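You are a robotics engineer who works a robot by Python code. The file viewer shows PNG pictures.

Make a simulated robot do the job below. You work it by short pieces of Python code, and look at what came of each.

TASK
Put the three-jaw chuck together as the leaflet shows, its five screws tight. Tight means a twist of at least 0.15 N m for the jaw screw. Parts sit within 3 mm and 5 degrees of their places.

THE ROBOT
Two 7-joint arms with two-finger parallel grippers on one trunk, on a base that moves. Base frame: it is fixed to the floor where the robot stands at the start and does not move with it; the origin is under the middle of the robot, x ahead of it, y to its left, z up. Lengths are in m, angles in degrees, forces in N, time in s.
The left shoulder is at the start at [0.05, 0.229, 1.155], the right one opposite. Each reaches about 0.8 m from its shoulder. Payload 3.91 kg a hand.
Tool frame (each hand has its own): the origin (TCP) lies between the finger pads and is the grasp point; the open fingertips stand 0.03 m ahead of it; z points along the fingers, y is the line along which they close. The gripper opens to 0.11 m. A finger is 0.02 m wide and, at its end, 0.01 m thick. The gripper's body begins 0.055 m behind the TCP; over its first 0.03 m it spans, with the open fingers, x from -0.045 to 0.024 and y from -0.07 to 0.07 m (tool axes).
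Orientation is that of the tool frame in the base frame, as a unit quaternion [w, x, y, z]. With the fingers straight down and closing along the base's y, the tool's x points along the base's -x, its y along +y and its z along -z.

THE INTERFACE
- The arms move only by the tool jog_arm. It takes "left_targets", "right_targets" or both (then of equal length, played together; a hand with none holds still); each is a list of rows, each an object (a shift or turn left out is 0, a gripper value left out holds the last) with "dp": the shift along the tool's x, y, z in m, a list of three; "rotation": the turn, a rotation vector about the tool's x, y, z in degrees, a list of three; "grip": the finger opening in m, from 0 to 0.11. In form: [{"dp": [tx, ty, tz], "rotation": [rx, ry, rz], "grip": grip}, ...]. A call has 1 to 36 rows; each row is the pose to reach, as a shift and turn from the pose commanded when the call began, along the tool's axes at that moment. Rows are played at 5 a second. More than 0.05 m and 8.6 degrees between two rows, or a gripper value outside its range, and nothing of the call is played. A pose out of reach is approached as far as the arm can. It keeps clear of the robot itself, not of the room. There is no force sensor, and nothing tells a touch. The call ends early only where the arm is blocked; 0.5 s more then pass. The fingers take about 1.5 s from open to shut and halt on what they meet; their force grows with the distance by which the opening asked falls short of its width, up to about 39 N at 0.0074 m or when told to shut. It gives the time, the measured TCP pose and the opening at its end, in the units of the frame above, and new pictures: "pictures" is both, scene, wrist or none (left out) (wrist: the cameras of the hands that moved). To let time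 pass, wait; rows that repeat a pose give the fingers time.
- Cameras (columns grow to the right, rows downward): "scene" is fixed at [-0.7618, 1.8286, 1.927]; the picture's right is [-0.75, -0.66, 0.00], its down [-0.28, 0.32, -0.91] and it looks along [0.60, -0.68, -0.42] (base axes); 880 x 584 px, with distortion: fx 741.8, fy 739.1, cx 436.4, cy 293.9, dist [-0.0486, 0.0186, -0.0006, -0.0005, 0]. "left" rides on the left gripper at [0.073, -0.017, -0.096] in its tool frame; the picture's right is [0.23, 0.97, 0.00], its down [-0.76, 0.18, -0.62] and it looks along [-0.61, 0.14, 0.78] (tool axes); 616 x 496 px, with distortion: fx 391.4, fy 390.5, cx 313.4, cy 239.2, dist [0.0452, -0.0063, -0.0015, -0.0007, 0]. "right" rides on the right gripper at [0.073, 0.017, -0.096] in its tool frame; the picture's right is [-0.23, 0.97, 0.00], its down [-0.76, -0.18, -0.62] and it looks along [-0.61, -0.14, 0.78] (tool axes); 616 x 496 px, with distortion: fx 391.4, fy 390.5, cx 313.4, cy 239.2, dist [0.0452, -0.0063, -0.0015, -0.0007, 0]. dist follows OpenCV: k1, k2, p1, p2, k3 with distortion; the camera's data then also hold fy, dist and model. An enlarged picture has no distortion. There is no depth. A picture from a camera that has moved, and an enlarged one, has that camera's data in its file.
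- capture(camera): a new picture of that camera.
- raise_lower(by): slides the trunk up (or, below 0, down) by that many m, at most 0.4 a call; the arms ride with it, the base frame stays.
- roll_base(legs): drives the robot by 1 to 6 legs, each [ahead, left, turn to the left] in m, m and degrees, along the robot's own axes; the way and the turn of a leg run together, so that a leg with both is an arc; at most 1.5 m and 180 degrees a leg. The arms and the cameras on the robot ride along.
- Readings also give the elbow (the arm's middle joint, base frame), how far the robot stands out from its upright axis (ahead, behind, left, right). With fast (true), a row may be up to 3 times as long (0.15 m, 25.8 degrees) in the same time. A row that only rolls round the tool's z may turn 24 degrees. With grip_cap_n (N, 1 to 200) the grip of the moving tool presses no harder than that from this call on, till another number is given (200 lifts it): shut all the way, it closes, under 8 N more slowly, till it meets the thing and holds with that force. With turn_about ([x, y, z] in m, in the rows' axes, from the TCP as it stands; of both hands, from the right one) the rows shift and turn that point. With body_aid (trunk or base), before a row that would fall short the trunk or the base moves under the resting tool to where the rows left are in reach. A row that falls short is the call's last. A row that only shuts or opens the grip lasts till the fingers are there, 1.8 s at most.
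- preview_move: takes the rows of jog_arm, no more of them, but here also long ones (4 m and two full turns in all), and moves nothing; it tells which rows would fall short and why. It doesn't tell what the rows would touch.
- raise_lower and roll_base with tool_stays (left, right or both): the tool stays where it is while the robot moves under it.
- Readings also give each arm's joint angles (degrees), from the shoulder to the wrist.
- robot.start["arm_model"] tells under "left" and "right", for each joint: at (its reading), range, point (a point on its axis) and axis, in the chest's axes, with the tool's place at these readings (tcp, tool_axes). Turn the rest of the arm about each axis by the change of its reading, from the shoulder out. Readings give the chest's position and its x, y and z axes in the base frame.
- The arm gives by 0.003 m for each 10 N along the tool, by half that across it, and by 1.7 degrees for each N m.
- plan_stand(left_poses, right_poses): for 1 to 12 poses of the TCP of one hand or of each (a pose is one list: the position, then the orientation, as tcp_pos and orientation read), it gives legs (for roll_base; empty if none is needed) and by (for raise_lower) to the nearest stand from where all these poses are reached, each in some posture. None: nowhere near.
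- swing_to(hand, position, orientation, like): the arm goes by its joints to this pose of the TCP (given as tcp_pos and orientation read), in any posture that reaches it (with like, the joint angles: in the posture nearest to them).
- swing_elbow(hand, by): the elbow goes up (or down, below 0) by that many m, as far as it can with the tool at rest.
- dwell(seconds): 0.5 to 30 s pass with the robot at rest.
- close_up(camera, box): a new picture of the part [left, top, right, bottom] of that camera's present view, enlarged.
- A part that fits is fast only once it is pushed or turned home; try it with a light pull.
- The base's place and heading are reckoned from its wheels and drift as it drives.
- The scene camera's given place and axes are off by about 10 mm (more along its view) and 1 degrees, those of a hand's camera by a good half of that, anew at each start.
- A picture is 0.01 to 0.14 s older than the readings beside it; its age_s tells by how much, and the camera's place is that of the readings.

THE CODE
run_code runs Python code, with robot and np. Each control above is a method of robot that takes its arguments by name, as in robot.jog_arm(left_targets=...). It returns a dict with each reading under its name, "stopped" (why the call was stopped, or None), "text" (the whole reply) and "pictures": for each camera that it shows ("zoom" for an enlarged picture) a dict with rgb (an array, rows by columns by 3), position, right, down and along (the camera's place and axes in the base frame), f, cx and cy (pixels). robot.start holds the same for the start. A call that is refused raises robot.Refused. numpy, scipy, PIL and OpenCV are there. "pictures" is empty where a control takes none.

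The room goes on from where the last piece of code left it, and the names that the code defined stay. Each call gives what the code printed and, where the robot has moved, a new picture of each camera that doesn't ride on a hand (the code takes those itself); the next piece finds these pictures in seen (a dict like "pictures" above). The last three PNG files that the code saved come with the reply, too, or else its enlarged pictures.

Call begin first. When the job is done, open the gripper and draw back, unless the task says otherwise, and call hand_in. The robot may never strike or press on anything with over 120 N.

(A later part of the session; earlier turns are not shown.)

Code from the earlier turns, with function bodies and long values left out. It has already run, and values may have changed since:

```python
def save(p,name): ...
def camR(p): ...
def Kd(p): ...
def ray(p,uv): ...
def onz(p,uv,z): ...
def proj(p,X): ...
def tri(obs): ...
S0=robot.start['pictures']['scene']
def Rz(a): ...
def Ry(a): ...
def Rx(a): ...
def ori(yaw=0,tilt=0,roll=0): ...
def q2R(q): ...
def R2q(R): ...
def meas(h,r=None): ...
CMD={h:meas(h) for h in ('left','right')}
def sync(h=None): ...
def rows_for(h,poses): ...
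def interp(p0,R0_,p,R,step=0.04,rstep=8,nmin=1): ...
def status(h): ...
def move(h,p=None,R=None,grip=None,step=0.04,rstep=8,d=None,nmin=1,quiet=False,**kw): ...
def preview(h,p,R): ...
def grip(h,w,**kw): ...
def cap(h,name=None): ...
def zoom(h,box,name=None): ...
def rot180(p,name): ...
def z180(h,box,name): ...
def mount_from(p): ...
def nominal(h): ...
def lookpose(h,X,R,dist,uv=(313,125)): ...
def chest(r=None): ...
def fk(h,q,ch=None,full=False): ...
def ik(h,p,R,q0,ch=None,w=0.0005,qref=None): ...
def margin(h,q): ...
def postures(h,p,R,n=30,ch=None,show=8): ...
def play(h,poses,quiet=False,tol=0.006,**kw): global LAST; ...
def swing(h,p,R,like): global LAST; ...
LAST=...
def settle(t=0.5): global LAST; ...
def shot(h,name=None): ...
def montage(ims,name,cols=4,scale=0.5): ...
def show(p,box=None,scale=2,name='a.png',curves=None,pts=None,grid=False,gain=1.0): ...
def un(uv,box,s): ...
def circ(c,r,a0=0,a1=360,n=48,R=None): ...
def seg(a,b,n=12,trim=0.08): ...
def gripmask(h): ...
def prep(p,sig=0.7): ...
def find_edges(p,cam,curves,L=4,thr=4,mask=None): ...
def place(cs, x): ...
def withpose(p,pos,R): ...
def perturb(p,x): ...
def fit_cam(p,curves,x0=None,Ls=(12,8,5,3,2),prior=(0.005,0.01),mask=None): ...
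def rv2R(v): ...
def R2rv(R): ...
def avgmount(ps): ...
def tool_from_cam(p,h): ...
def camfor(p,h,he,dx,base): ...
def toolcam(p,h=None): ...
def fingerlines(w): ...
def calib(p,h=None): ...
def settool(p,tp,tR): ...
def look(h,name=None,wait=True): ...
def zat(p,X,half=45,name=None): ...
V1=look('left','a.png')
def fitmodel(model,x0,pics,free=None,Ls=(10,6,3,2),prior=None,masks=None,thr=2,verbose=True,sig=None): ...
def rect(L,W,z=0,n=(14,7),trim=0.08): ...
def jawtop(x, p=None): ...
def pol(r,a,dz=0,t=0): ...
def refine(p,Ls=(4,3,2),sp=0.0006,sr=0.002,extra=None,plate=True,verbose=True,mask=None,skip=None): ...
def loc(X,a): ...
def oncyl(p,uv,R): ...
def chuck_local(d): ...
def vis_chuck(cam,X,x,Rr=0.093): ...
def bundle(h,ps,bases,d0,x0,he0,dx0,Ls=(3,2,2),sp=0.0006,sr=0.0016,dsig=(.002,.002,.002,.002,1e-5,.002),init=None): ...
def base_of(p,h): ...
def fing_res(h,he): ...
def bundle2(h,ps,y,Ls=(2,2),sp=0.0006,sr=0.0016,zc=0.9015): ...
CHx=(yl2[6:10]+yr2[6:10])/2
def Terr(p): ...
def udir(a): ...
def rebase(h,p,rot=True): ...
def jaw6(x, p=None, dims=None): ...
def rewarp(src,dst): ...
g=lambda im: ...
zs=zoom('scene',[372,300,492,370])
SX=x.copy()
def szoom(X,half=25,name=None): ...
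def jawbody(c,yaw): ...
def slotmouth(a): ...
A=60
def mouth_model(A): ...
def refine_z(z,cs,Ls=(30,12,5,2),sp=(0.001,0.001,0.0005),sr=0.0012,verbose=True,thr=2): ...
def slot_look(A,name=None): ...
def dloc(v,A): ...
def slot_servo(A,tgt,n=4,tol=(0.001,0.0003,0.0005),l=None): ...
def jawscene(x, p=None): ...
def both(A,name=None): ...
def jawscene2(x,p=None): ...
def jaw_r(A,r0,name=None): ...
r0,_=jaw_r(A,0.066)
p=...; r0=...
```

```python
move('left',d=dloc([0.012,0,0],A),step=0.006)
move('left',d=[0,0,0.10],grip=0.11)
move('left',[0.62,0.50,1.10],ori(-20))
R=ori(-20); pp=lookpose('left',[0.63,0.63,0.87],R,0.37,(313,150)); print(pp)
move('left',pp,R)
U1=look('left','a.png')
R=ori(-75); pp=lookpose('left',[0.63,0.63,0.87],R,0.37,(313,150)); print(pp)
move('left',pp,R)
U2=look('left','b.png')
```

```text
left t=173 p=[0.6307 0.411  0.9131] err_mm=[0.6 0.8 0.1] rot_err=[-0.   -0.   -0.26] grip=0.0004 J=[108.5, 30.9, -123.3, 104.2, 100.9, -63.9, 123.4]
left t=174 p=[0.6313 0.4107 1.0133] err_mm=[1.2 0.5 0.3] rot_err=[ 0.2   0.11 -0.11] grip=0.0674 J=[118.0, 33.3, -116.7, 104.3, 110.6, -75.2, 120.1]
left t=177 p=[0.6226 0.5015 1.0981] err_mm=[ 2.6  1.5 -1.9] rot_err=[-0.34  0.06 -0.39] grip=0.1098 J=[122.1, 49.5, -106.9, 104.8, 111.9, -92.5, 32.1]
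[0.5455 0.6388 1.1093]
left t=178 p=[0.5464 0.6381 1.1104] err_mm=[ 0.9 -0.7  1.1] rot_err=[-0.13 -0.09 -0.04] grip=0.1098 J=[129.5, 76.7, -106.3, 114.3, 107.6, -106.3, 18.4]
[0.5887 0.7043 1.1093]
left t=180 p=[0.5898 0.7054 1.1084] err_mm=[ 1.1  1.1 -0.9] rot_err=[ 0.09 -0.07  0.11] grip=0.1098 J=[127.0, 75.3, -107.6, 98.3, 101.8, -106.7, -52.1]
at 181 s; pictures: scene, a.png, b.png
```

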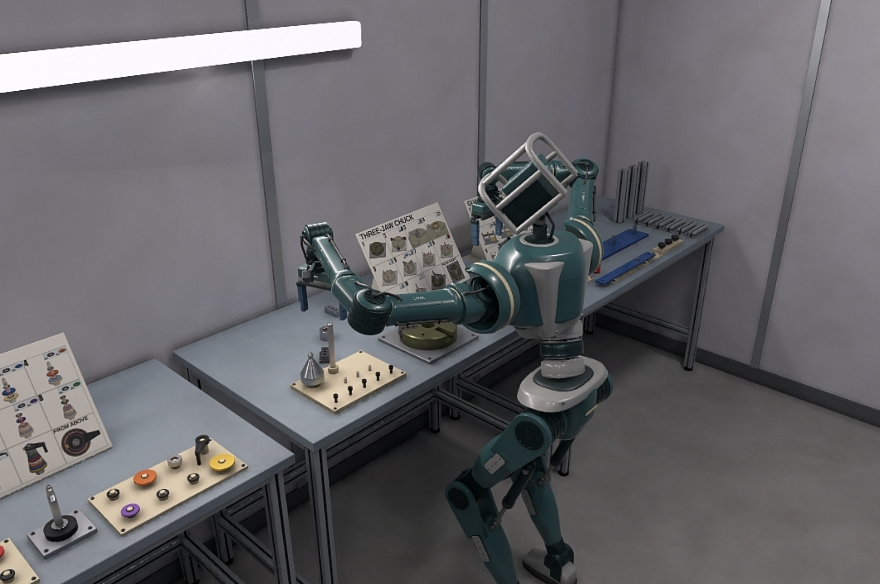

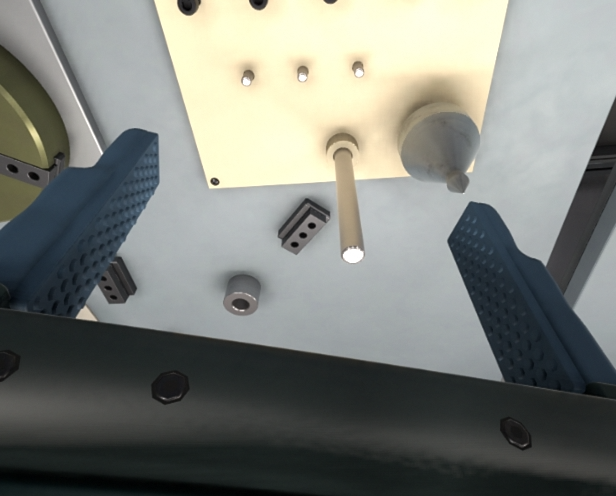

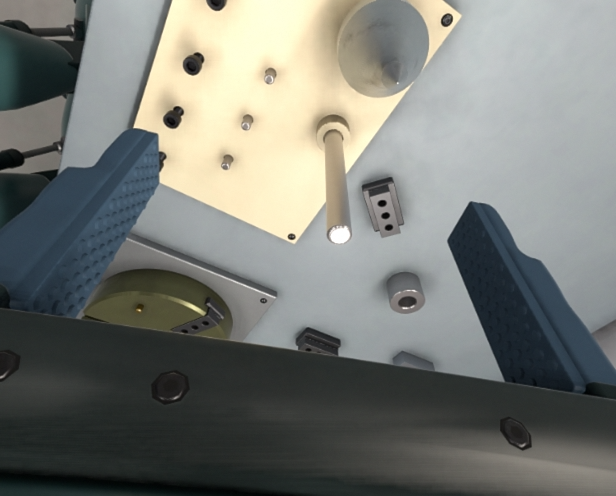

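```python
PP={}
for k,(u,v) in dict(bartop=((352,254),(339,235)),barfoot=((343,153),(333,134)),p1=((246,81),(226,166)),p2=((302,77),(246,126)),p3=((359,73),(270,79)),mC=((303,235),(385,215)),mC1=((312,225),(382,203)),mC2=((295,245),(388,227)),sl=((240,304),(406,301)),ws=((215,181),(292,236)),cone=((459,190),(394,76))).items():
    PP[k],e=tri([(U1,u),(U2,v)]); print(k,PP[k],e)
sc=perturb(S0,SX)
print('leaflet foot corner',onz(perturb(zs,SX),(152,183),0.851), 'stand back corner',onz(V1,(166,290),0.853))
p=szoom([0.80,0.30,0.95],75,'a.png')
```

```text
bartop [0.6343 0.6499 1.0163] [0.0003, 0.0003]
barfoot [0.634  0.6513 0.8749] [0.001, 0.001]
p1 [0.5617 0.5778 0.8777] [0.0004, 0.0004]
p2 [0.5634 0.6231 0.8785] [0.0004, 0.0004]
p3 [0.5656 0.6684 0.8781] [0.0005, 0.0005]
mC [0.7237 0.6021 0.8764] [0.0008, 0.0008]
mC1 [0.7123 0.613  0.8761] [0.0003, 0.0003]
mC2 [0.7342 0.5921 0.8789] [0.0011, 0.0011]
sl [0.8157 0.5128 0.8831] [0.0014, 0.0014]
ws [0.6568 0.5219 0.8627] [0.0005, 0.0005]
cone [0.6269 0.7308 0.9627] [0.0023, 0.0023]
leaflet foot corner [0.7445 0.2968 0.851 ] stand back corner [0.9361 0.2994 0.853 ]
at 181 s; pictures: a.png
```

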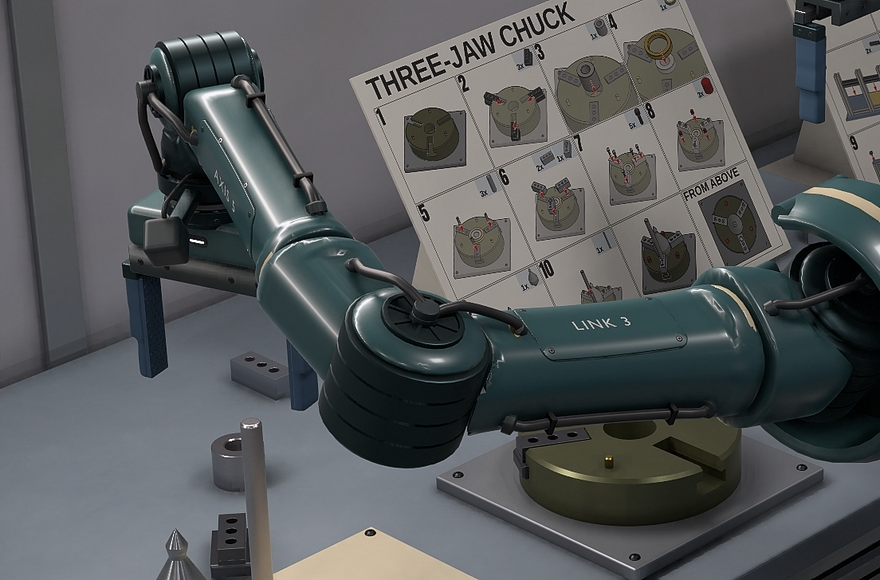

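```python
def toolgrid(p,plane):
    tp,tR=p['T']; cs=[]
    for a in np.arange(-0.12,0.121,0.02):
        cs.append(np.array([[a,0,0.03],[a,0,-0.23]] if plane=='x' else [[0,a,0.03],[0,a,-0.23]])@tR.T+tp)
    for z in np.arange(-0.22,0.03,0.02):
        cs.append(np.array([[-.12,0,z],[.12,0,z]] if plane=='x' else [[0,-.12,z],[0,.12,z]])@tR.T+tp)
    return cs
move('left',[0.74,0.62,1.12],ori(-49),grip=0.045); settle(1)
p=look('left'); s=szoom(p['T'][0]+[0,0,0.1],60); a=show(s,(150,0,730,580),1.2,None,toolgrid(p,'y'),gain=1.6)
move('left',R=ori(-139))
p=look('left'); s=szoom(p['T'][0]+[0,0,0.1],60); b=show(s,(150,0,730,580),1.2,None,toolgrid(p,'x'),gain=1.6)
montage([a,b],'m.png',2,1)
for yw in (136.5,-223.5): 
    print(yw); o=postures('left',[0.7114,0.6137,0.894],ori(yw),n=24,show=8)
```

```text
left t=182 p=[0.7426 0.621  1.1201] err_mm=[2.6 1.  0.1] rot_err=[0.19 0.42 0.23] grip=0.0445 J=[117.2, 41.9, -109.3, 63.0, 108.0, -98.9, -30.0]
left t=187 p=[0.7414 0.6207 1.1203] err_mm=[1.4 0.7 0.3] rot_err=[ 0.25 -0.03 -0.4 ] grip=0.0445 J=[113.1, 43.3, -101.4, 64.1, 103.0, -101.5, -119.1]
136.5
30 [ 77.  52. -83.  81. -98.  85. -15.] elbow [0.44 0.74 1.11]
8 [ 110.  -15.  137.   81. -121.  -56.   88.] elbow [0.53 0.44 1.25]
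7 [ 112.   43. -140.   81.  -66.   59.  -19.] elbow [0.46 0.71 1.23]
5 [112. -13. 142.  81.  53.  52. -89.] elbow [0.53 0.45 1.26]
2 [ 104.  -21.  126.   81. -110.  -63.   84.] elbow [0.53 0.41 1.22]
2 [ 52. -15.  42.  81. 136. 113. -84.] elbow [0.49 0.44 0.98]
1 [-65. 141.  32.  81. -59.  55. -22.] elbow [0.47 0.69 1.25]
1 [-65. 140.  34.  81. 119. -56. 159.] elbow [0.47 0.7  1.24]
-223.5
30 [ 77.  52. -83.  81. -98.  85. -15.] elbow [0.44 0.74 1.11]
11 [ 110.   44. -136.   81.  -69.   62.  -18.] elbow [0.46 0.71 1.22]
7 [ 110.  -16.  137.   81. -120.  -56.   88.] elbow [0.53 0.44 1.24]
5 [112. -13. 142.  81.  53.  52. -89.] elbow [0.53 0.45 1.26]
2 [ 52. -15.  42.  81. 136. 113. -84.] elbow [0.49 0.44 0.98]
2 [ 104.  -21.  125.   81. -109.  -63.   84.] elbow [0.53 0.41 1.21]
1 [-65. 141.  32.  81. -59.  55. -22.] elbow [0.47 0.69 1.25]
1 [-65. 140.  34.  81. 119. -56. 159.] elbow [0.47 0.7  1.24]
at 187 s; pictures: scene, m.png
```

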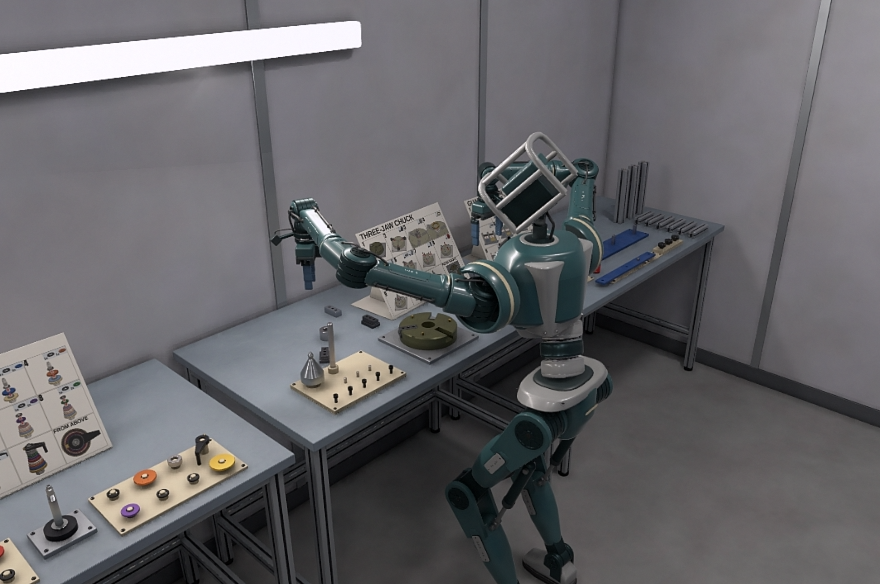

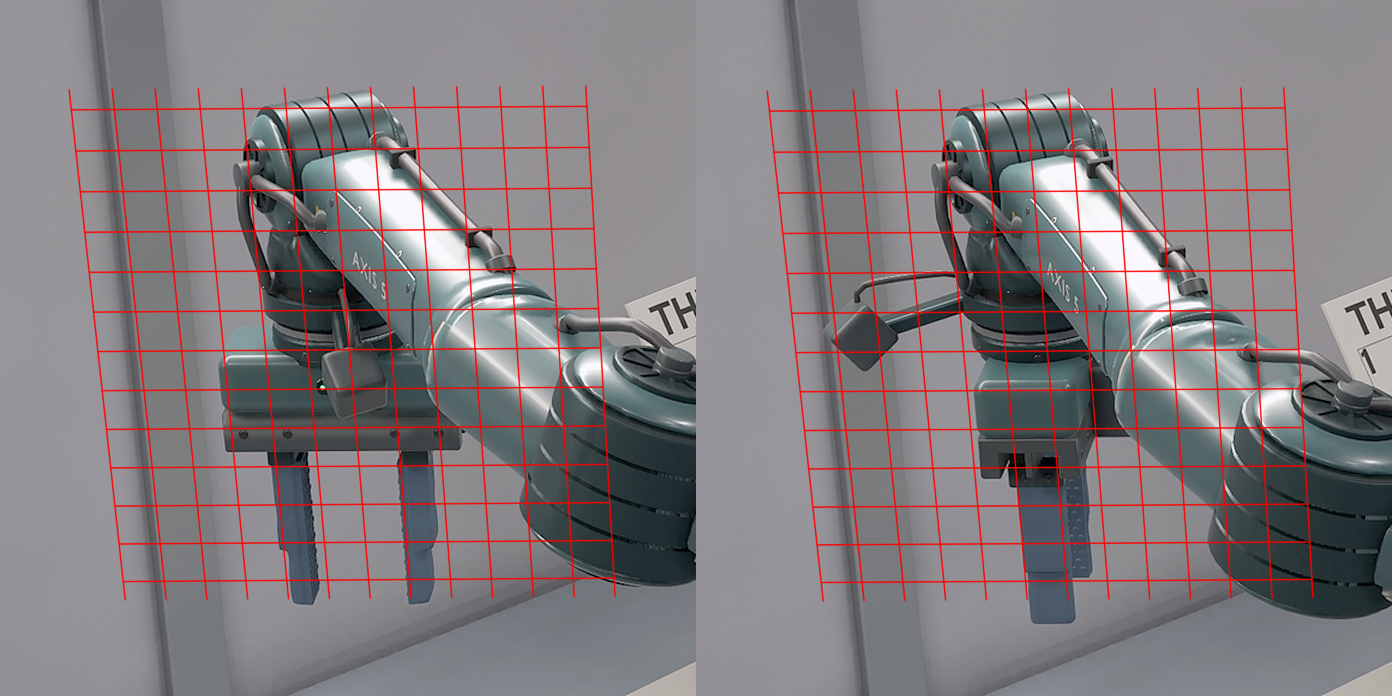

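```python
JM=[0.0550,0.0199,0.0160,0.00455,0.00455]
move('left',[0.72,0.46,1.06],ori(-160))
move('left',[0.75,0.40,0.99],ori(-182))
p=look('left','a.png'); z=zat(p,[0.777,0.3615,0.875],55)
xA=fitmodel(jawtop,[0.777,0.3615,0.876,-2]+JM,[z],free=[0,1,2,3],Ls=(20,14,8,4,2)); print(xA)
show(z,None,1,'b.png',jawtop(xA),gain=1.5)
```

```text
left t=188 p=[0.721  0.4589 1.0625] err_mm=[ 1.  -1.1  2.5] rot_err=[ 0.25 -0.07  0.15] grip=0.0445 J=[107.4, 33.2, -99.8, 79.8, 104.2, -92.7, -114.4]
left t=190 p=[0.7509 0.3997 0.9892] err_mm=[ 0.9 -0.3 -0.8] rot_err=[ 0.    0.11 -0.18] grip=0.0445 J=[100.0, 21.8, -102.3, 69.8, 101.8, -85.3, -136.1]
fit: n 31 median px 0.02 inl 1.0
[ 0.7808  0.3666  0.8954 -2.6465  0.055   0.0199  0.016   0.0046  0.0046]
at 190 s; pictures: scene, a.png, b.png
```

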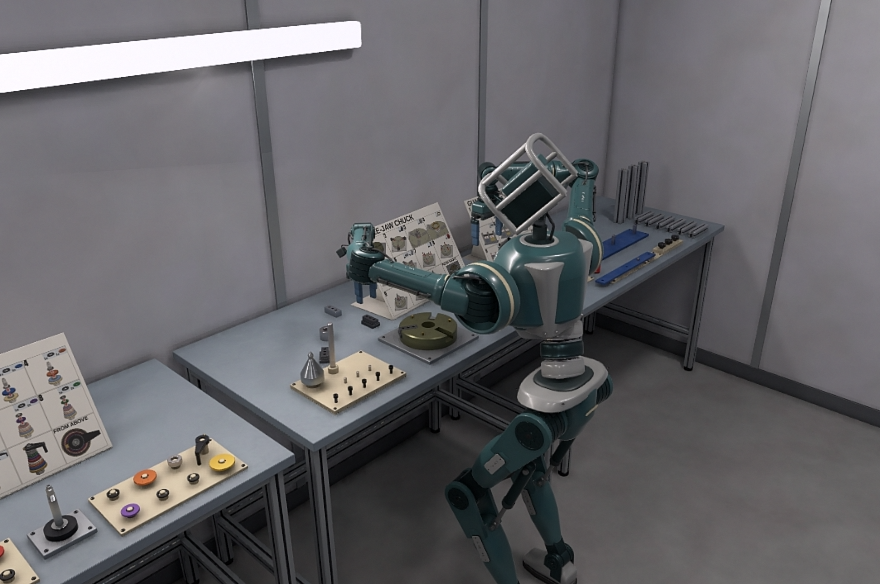

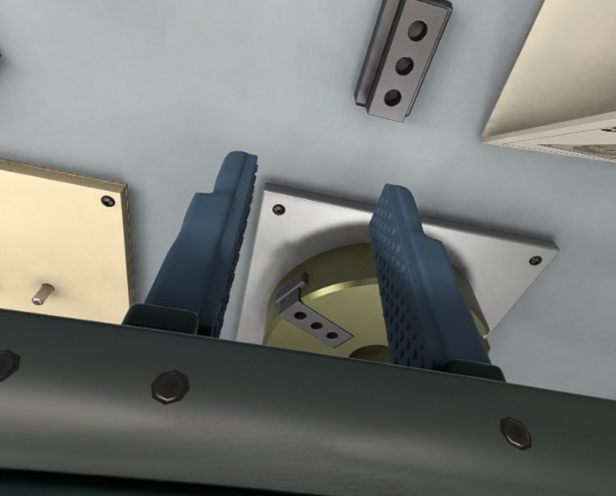

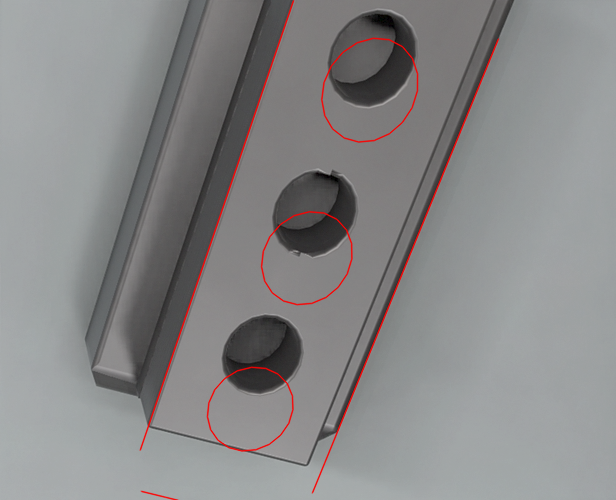

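```python
def jaw_from_holes(z,uvs,ztop,dims=None,free=(0,1,3)):
    H=onz(z,np.array(uvs,float),ztop); c=H.mean(0); d=H[0]-H[-1]; print('pitch',np.linalg.norm(d)/(len(H)-1))
    return fitmodel(jawtop,list(c)+[np.degrees(np.arctan2(d[1],d[0]))]+(dims or JM),[z],free=free,Ls=(6,4,2))
xA=jaw_from_holes(z,[(372,58),(315,213),(262,353)],0.876); print(xA)
print('leaflet corner',onz(p,(483,141),0.851))
rebase('left',p,rot=False)
yawA=xA[3]-180
move('left',xA[:3]-0.0175*udir(xA[3])+[0,0,0.064],ori(yawA))
p=look('left'); z=zat(p,xA[:3],85)
xA=fitmodel(jawtop,xA,[z],free=[0,1,3],Ls=(14,8,4,2)); xA=fitmodel(jawtop,xA,[z],free=[0,1,2,3],Ls=(3,2)); print(xA)
show(z,None,1,'b.png',jawtop(xA),gain=1.5)
```

```text
pitch 0.01585139281216264
fit: n 91 median px 0.3 inl 0.79
[ 0.7807  0.3624  0.876  -2.6198  0.055   0.0199  0.016   0.0046  0.0046]
leaflet corner [0.7423 0.2926 0.851 ]
left t=191 p=[0.7633 0.3629 0.9412] err_mm=[ 0.1 -0.3  1.2] rot_err=[-0.11  0.    0.1 ] grip=0.0445 J=[94.0, 14.6, -102.5, 62.4, 98.9, -81.6, -136.2]
fit: n 98 median px 0.33 inl 0.88
fit: n 99 median px 0.24 inl 0.97
[ 0.7804  0.3617  0.8753 -2.6534  0.055   0.0199  0.016   0.0046  0.0046]
at 191 s; pictures: scene, b.png
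```

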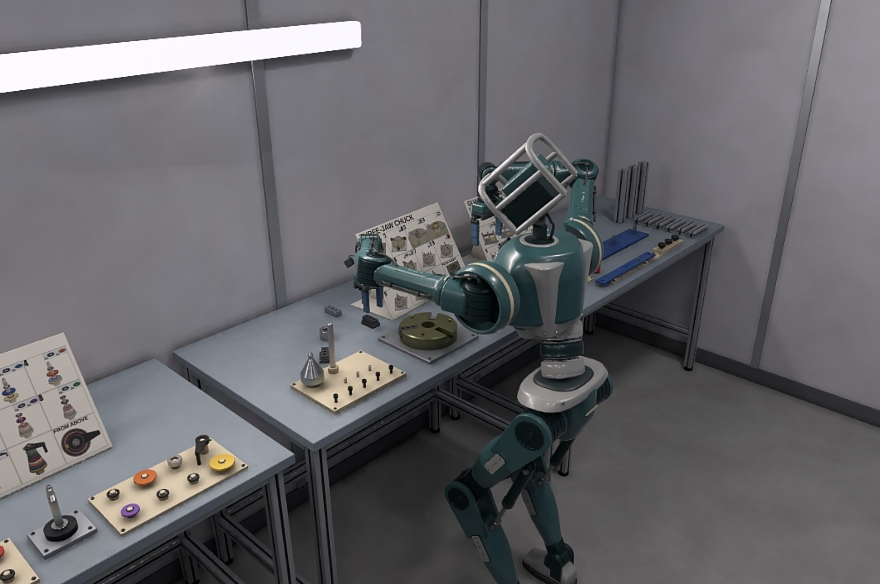

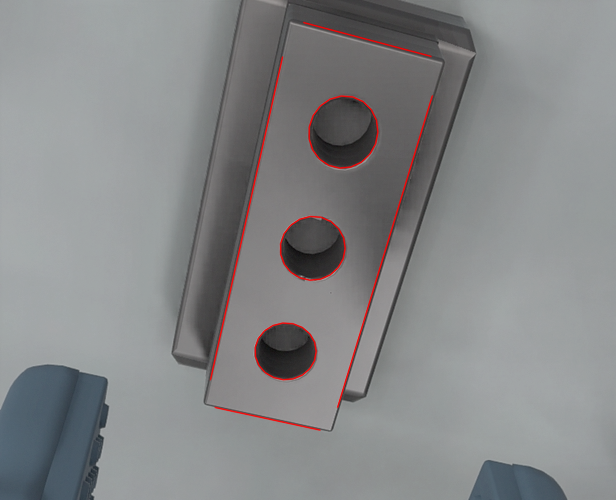

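```python
zh1=z_old=None
rebase('left',p)
g=xA[:3]-0.0175*udir(xA[3])+[0,0,0.0195]
move('left',g,ori(xA[3]-180),step=0.012)
p=look('left'); print(p['T'][0]-g)
grip('left',0.0)
move('left',d=[-0.01,0.005,0.06],step=0.015)
p=look('left'); z=zoom('left',[200,30,446,230]); settool(z,*p['T'])
xh2=fitmodel(jaw6,[0.0175,0,0.019,0,0,0],[toolcam(z)],free=[0,1,2],Ls=(14,8,4,2)); print(xh2*1000)
show(toolcam(z),None,1.2,'a.png',jaw6(xh2),gain=1.5)
```

```text
left t=193 p=[0.7654 0.3646 0.8937] err_mm=[ 2.4  2.1 -1.1] rot_err=[-0.11  0.    0.02] grip=0.0445 J=[90.3, 13.2, -106.1, 59.8, 98.5, -76.3, -137.4]
[ 0.0021  0.0011 -0.0006]
left t=194 p=[0.7654 0.3644 0.8942] err_mm=[ 2.4  1.9 -0.6] rot_err=[-0.11  0.12 -0.1 ] grip=0.0203 J=[90.4, 13.2, -106.1, 59.9, 98.6, -76.3, -137.4]
left t=196 p=[0.7537 0.369  0.9553] err_mm=[0.7 1.5 0.5] rot_err=[-0.11  0.23  0.02] grip=0.0203 J=[95.9, 17.0, -102.9, 66.6, 99.8, -82.1, -134.7]
fit: n 90 median px 0.35 inl 0.84
[16.1471 -0.318  18.7525  0.      0.      0.    ]
at 196 s; pictures: scene, a.png
```

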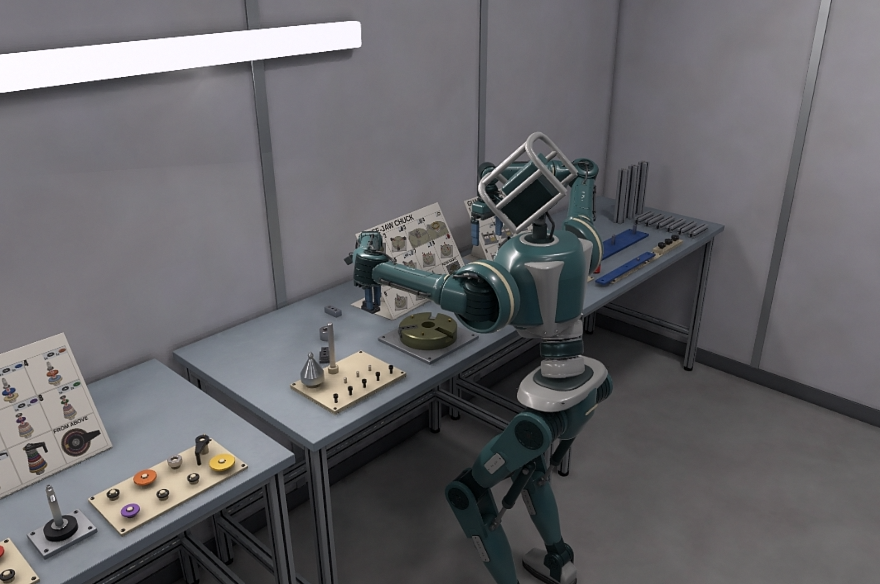

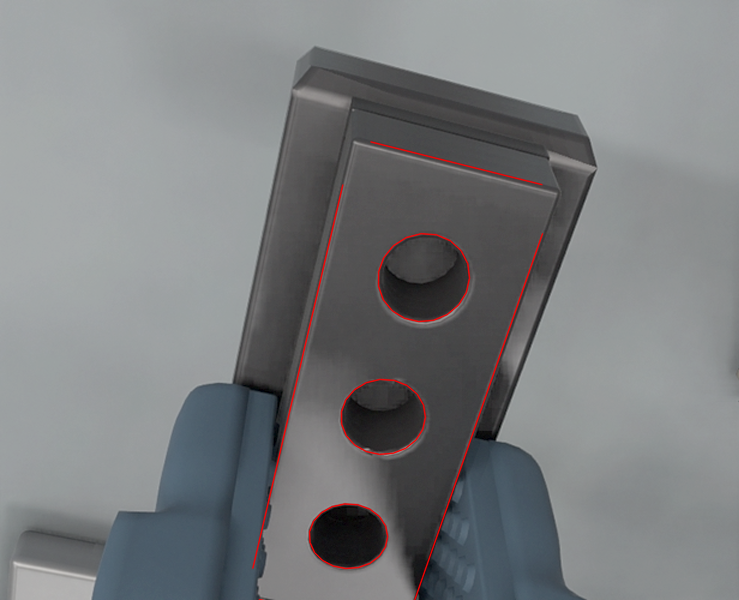

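```python
XH=np.array([0.0159,-0.0002,0.0185]); A=180; yaw=-182.25
move('left',[0.70,0.40,1.0],ori(yaw))
tgt=pol(0.140,A,0.0205)
preview('left',tgt+[0,0,0.07],ori(yaw))
move('left',[0.55,0.36,1.0]); move('left',tgt+[0,0,0.07]); print(LAST['left_elbow'])
move('left',tgt,step=0.015); print(LAST['left_elbow'])
l,xs=both(A,'a.png')
```

```text
left t=197 p=[0.7012 0.4019 1.0004] err_mm=[1.2 1.9 0.4] rot_err=[0.   0.23 0.07] grip=0.0203 J=[101.5, 28.6, -100.7, 85.7, 100.6, -85.9, -126.8]
every row is in reach
left t=198 p=[0.5517 0.3594 1.0002] err_mm=[ 1.7 -0.6  0.2] rot_err=[0.   0.23 0.07] grip=0.0203 J=[106.6, 32.1, -100.9, 118.5, 101.7, -81.8, -98.3]
left t=200 p=[0.4328 0.323  0.9922] err_mm=[ 1.  -0.1  0.2] rot_err=[0.12 0.23 0.07] grip=0.0203 J=[107.5, 22.4, -97.9, 136.0, 100.8, -77.8, -71.3]
[0.5195, 0.6039, 1.244]
left t=201 p=[0.4335 0.3248 0.9231] err_mm=[1.7 1.7 1.1] rot_err=[0.   0.23 0.07] grip=0.0203 J=[100.1, 20.0, -108.4, 135.5, 86.3, -72.8, -68.0]
[0.5308, 0.5956, 1.2045]
refine_z [-1.75 -0.36 -0.34 -0.    0.2  -0.13] n 37 med 0.25
refine_z [-0.05 -0.03 -0.2  -0.    0.09 -0.07] n 59 med 0.16
jaw centre [125.15  -0.94   2.09] lead [97.15 -0.97  1.93]
scene [125.6894  -0.9404   0.9547]
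at 202 s; pictures: scene, a.png
```

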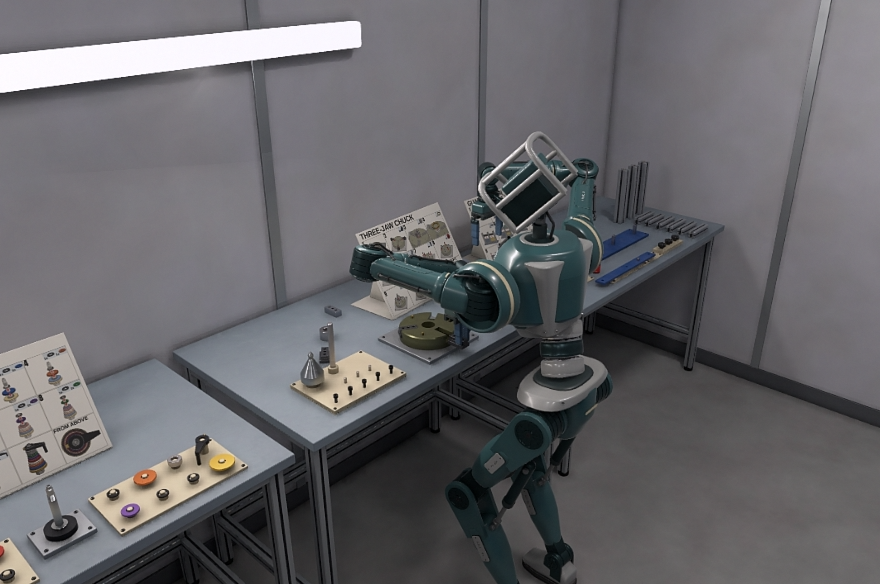

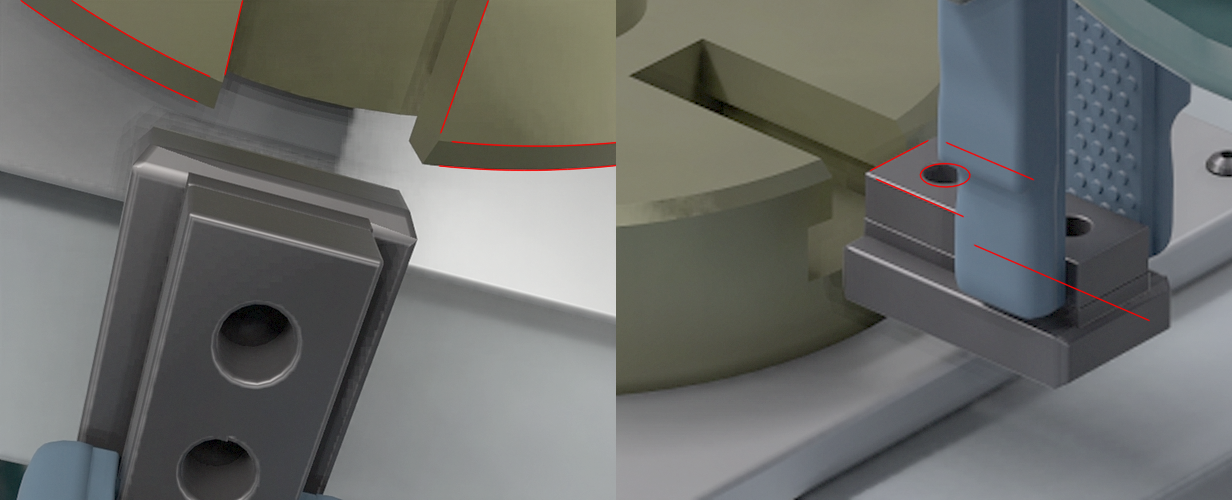

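```python
def jawscene(x,p=None):
    c=pol(x[0],x[3],x[2],x[1]); yw=x[3]+CHx[3]
    s=np.sign(loc(p['position'] if p else sc['position'],x[3])[1])
    cs=[seg([-.027,s*.0102,0],[-0.012,s*.0102,0],10),seg([-.028,s*.01,0],[-.028,0,0],8),seg([.028,-.01,0],[.028,.01,0],10),seg([-.027,s*.0162,-.0248],[.027,s*.0162,-.0248],20)]
    return place(cs,np.r_[c,yw])
l,xs=both(A)
move('left',d=dloc([-0.0045,0.0009,0.0],A),quiet=True)
l,xs=both(A,'a.png')
```

```text
refine_z [-1.73 -0.32 -0.33  0.    0.19 -0.1 ] n 37 med 0.21
refine_z [-0.05 -0.03 -0.21  0.01  0.09 -0.03] n 62 med 0.16
jaw centre [125.07  -0.99   2.14] lead [97.07 -1.02  1.99]
scene [125.6208  -0.989    1.0149]
refine_z [-2.26 -0.34 -0.47 -0.    0.26 -0.05] n 48 med 0.48
refine_z [-0.11 -0.04 -0.28  0.05  0.09  0.14] n 76 med 0.16
jaw centre [120.67   0.91   1.91] lead [92.67  0.88  1.77]
scene [121.2812   0.9107   0.4649]
at 203 s; pictures: scene, a.png
```

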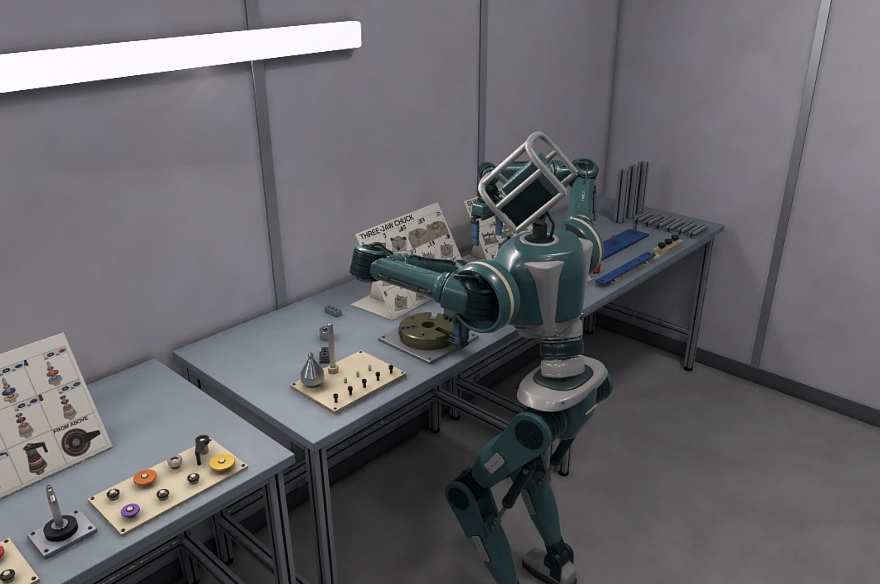

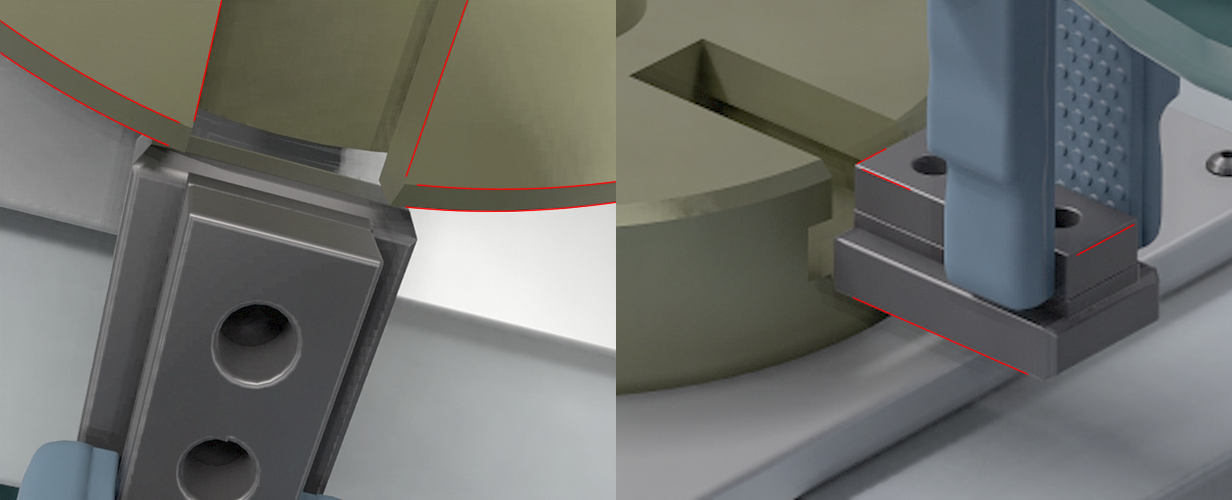

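```python
for i in range(5):
    zz=0.5*(l[2]-0.0003+xs[2]); e=np.array([0.0918-l[0],-l[1],0.0014-zz])
    if abs(e[1])<0.00035 and abs(e[2])<0.0004: break
    move('left',d=dloc(e*0.7,A),quiet=True); l,xs=both(A,'a.png')
```

```text
refine_z [-2.55 -0.73 -0.25  0.02  0.19  0.03] n 49 med 0.26
refine_z [-0.07 -0.03 -0.22  0.03  0.11  0.09] n 80 med 0.19
jaw centre [120.01   0.18   1.64] lead [92.01  0.15  1.54]
scene [120.4341   0.1791   0.7118]
refine_z [-2.58 -0.7  -0.26  0.04  0.2   0.09] n 49 med 0.27
refine_z [-0.07 -0.03 -0.21  0.03  0.09  0.09] n 77 med 0.16
jaw centre [120.05   0.21   1.64] lead [92.05  0.18  1.54]
scene [120.4604   0.2092   0.6888]
refine_z [-1.37 -0.99 -0.64  0.09  0.29  0.17] n 50 med 0.3
refine_z [-0.11 -0.07 -0.31  0.12  0.09  0.35] n 83 med 0.19
jaw centre [119.11  -0.54   2.59] lead [91.11 -0.58  2.46]
scene [119.7582  -0.5419   0.9709]
refine_z [-2.15 -0.66 -0.45  0.08  0.25  0.18] n 47 med 0.27
refine_z [-0.09 -0.06 -0.28  0.11  0.09  0.32] n 77 med 0.2
jaw centre [119.86   0.16   2.84] lead [91.86  0.13  2.72]
scene [120.4784   0.1582   1.2397]
refine_z [-1.73 -0.06 -0.54  0.08  0.26  0.14] n 49 med 0.29
refine_z [-0.1  -0.05 -0.3   0.06  0.1   0.18] n 78 med 0.19
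jaw centre [119.88   0.14   1.83] lead [91.88  0.11  1.71]
scene [120.4413   0.1403   0.4277]
at 208 s; pictures: scene, a.png
```

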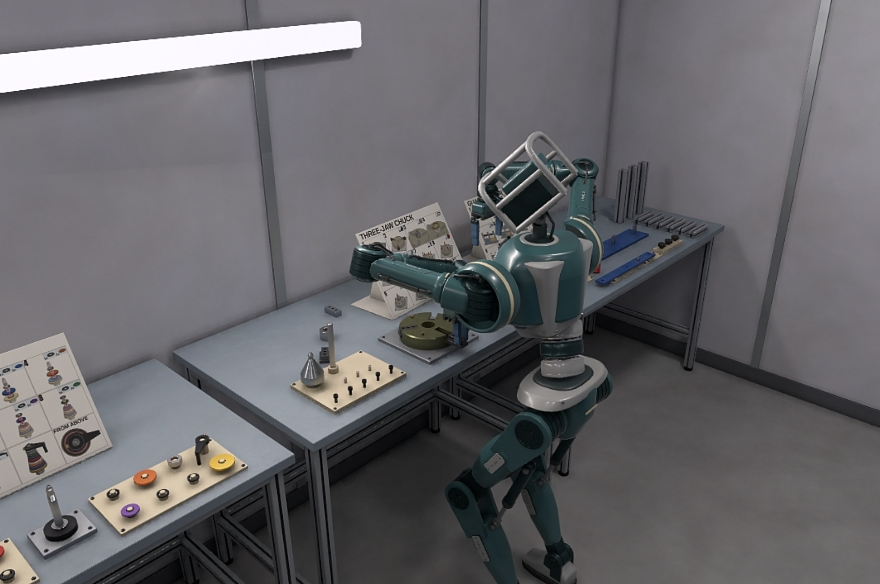

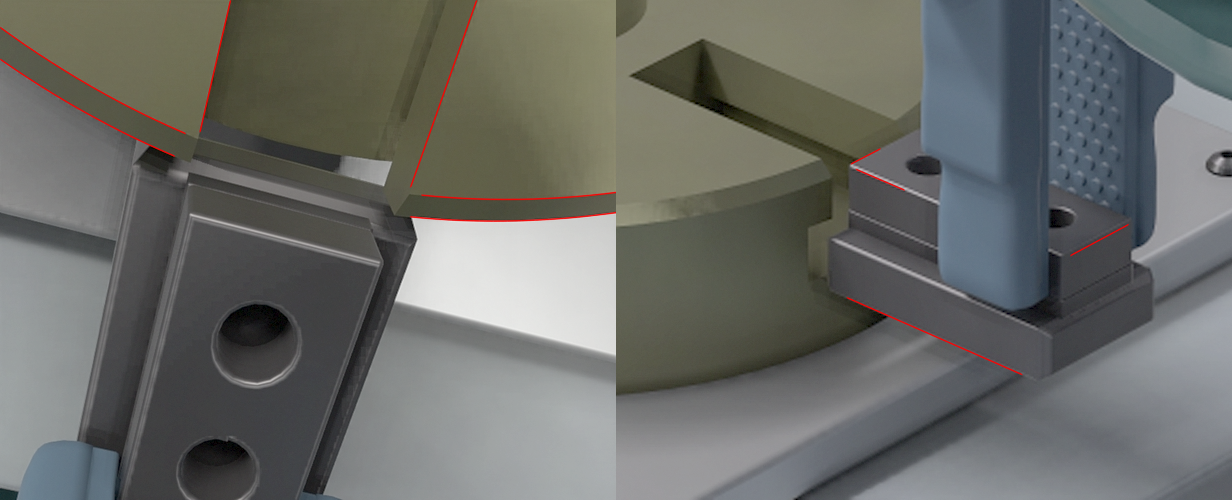

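```python
move('left',d=[0,0,0.0009],quiet=True)
move('left',d=dloc([-0.006,0,0],A),step=0.002)
l,xs=both(A,'a.png')
```

```text
left t=209 p=[0.4446 0.3237 0.924 ] err_mm=[1.8 1.4 0.6] rot_err=[0.01 0.34 0.07] grip=0.0203 J=[100.1, 20.7, -108.2, 133.7, 87.1, -72.9, -70.6]
refine_z [-2.24 -0.12 -0.34 -0.04  0.22 -0.14] n 65 med 0.26
refine_z [-0.09 -0.02 -0.25 -0.06  0.1  -0.17] n 98 med 0.15
jaw centre [114.34  -0.42   2.1 ] lead [86.34 -0.46  1.91]
scene [114.6782  -0.4232   1.0843]
at 210 s; pictures: scene, a.png
```

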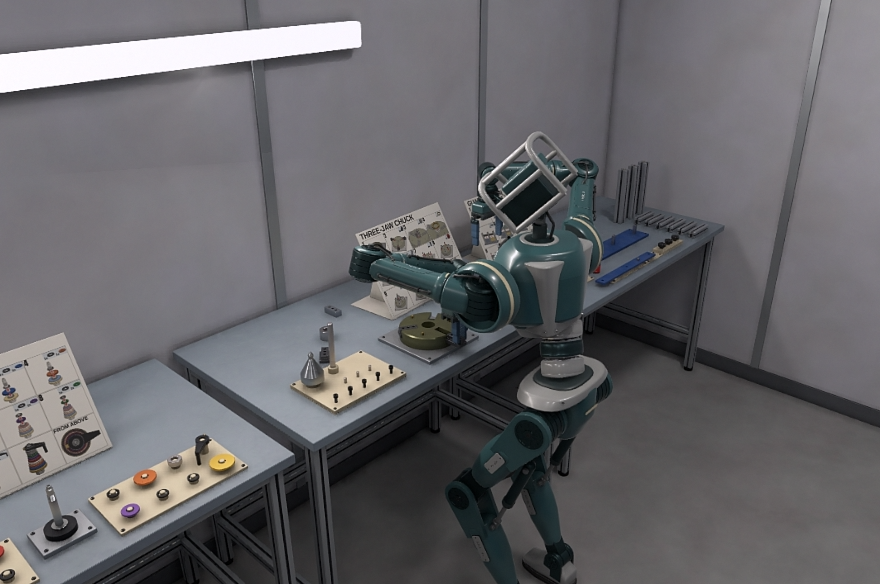

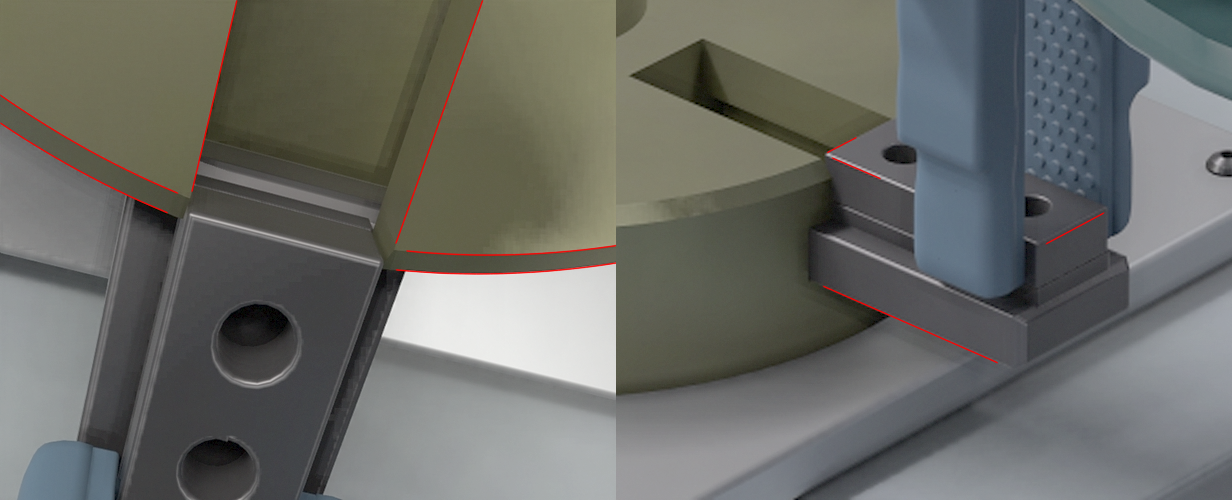

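```python
def finish_slot(A,adv):
    move('left',d=dloc([-adv,0.0002,-0.0004],A),step=0.003)
    p=look('left','a.png'); print('tool',loc(p['T'][0],A)*1000)
    grip('left',0.032,quiet=True)
    move('left',d=dloc([0.030,0,0.001],A),step=0.01,quiet=True)
    grip('left',0.0,quiet=True)
    move('left',d=[0,0,-0.009],step=0.005,quiet=True)
    p=look('left'); rebase('left',p,rot=False); print('tool',loc(p['T'][0],A)*1000)
    move('left',pol(0.105,A,0.012),step=0.004)
    for r in (0.102,0.0995):
        move('left',pol(r,A,0.012),quiet=True); p=look('left'); print('cmd',r,'tool',np.round(loc(p['T'][0],A)*1000,1),Terr(p)[1])
    move('left',d=dloc([0.012,0,0],A),step=0.006,quiet=True)
    move('left',d=[0,0,0.07],quiet=True)
finish_slot(A,0.028)
print(jaw_r(A,0.0635,'b.png'))
```

```text
left t=212 p=[0.471  0.3228 0.9225] err_mm=[ 0.2  1.8 -0.5] rot_err=[0.01 0.34 0.07] grip=0.0203 J=[99.9, 21.9, -108.2, 129.1, 88.3, -73.1, -76.6]
tool [101.0488  -0.9079  21.1283]
tool [129.3207   0.7685  14.2583]
left t=218 p=[0.4664 0.3237 0.9139] err_mm=[-0.4  2.   0.4] rot_err=[0.   0.23 0.07] grip=0.0002 J=[99.0, 21.3, -109.9, 129.6, 86.1, -71.9, -75.2]
cmd 0.102 tool [102.5  -0.9  11.2] [-0.    0.25  0.06]
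cmd 0.0995 tool [101.7  -1.   11.7] [0.04 0.46 0.1 ]
(np.float64(0.06342723856269326), np.float64(0.00037065590965471365))
at 222 s; pictures: scene, a.png, b.png
```

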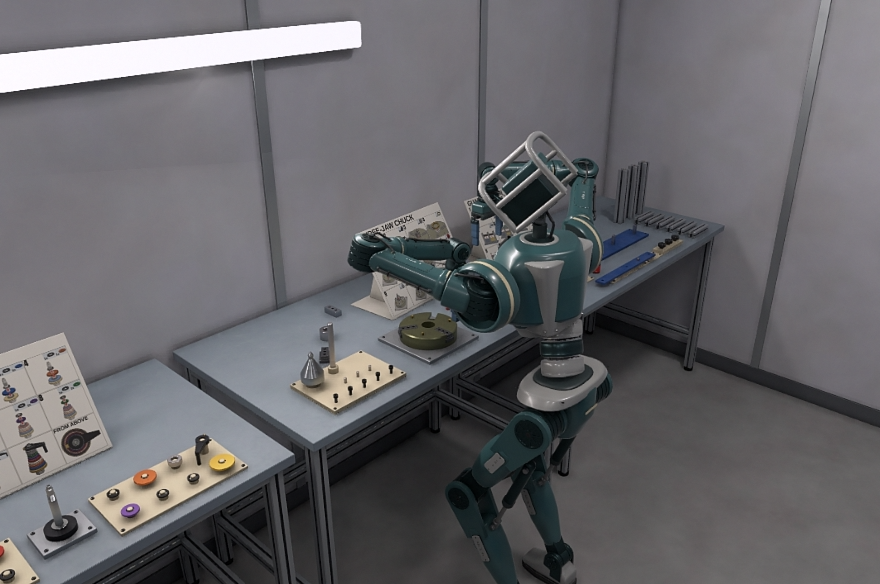

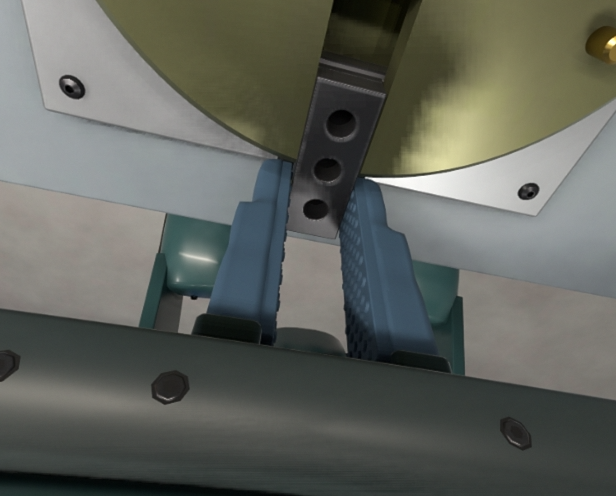

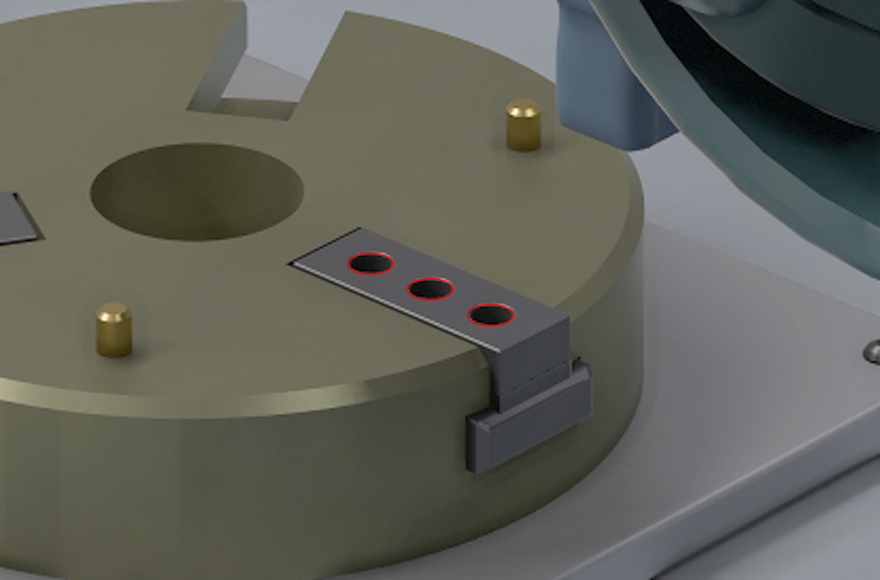

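```python
move('left',[0.56,0.36,1.02],ori(-150))
move('left',[0.68,0.46,1.02],ori(-50),grip=0.075)
move('left',[0.70,0.48,1.0],ori(46.5)); print(LAST['left_elbow'])
move('left',[0.7237,0.602,0.95]); print(LAST['left_elbow'])
p=look('left','a.png'); z=zat(p,[0.7237,0.602,0.875],80)
xC=fitmodel(jawtop,[0.7237,0.602,0.875,-43.5]+JM,[z],free=[0,1,3],Ls=(20,14,8,4,2)); print(xC)
show(z,None,1,'b.png',jawtop(xC),gain=1.5)
```

```text
left t=224 p=[0.5571 0.36   1.0191] err_mm=[-2.9  0.  -0.9] rot_err=[ 0.02  0.36 -0.2 ] grip=0.0002 J=[110.3, 31.8, -101.7, 116.7, 105.4, -81.8, -68.6]
left t=227 p=[0.6782 0.4602 1.019 ] err_mm=[-1.8  0.2 -1. ] rot_err=[ 0.21 -0.1   0.35] grip=0.0753 J=[113.3, 37.6, -113.2, 94.2, 107.8, -80.7, 1.4]
left t=230 p=[0.6989 0.4797 1.0004] err_mm=[-1.1 -0.3  0.4] rot_err=[-0.09  0.21  0.17] grip=0.0753 J=[115.6, 35.5, -122.2, 89.3, 111.8, -74.9, 91.3]
[0.4781, 0.6718, 1.2601]
left t=231 p=[0.7208 0.6017 0.9484] err_mm=[-2.9 -0.3 -1.6] rot_err=[-0.14  0.32  0.02] grip=0.0753 J=[108.1, 46.4, -122.5, 79.9, 106.4, -74.1, 73.7]
[0.454, 0.7197, 1.2212]
fit: n 98 median px 0.41 inl 0.74
[  0.7256   0.601    0.875  -42.6016   0.055    0.0199   0.016    0.0046   0.0046]
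at 231 s; pictures: scene, a.png, b.png
```

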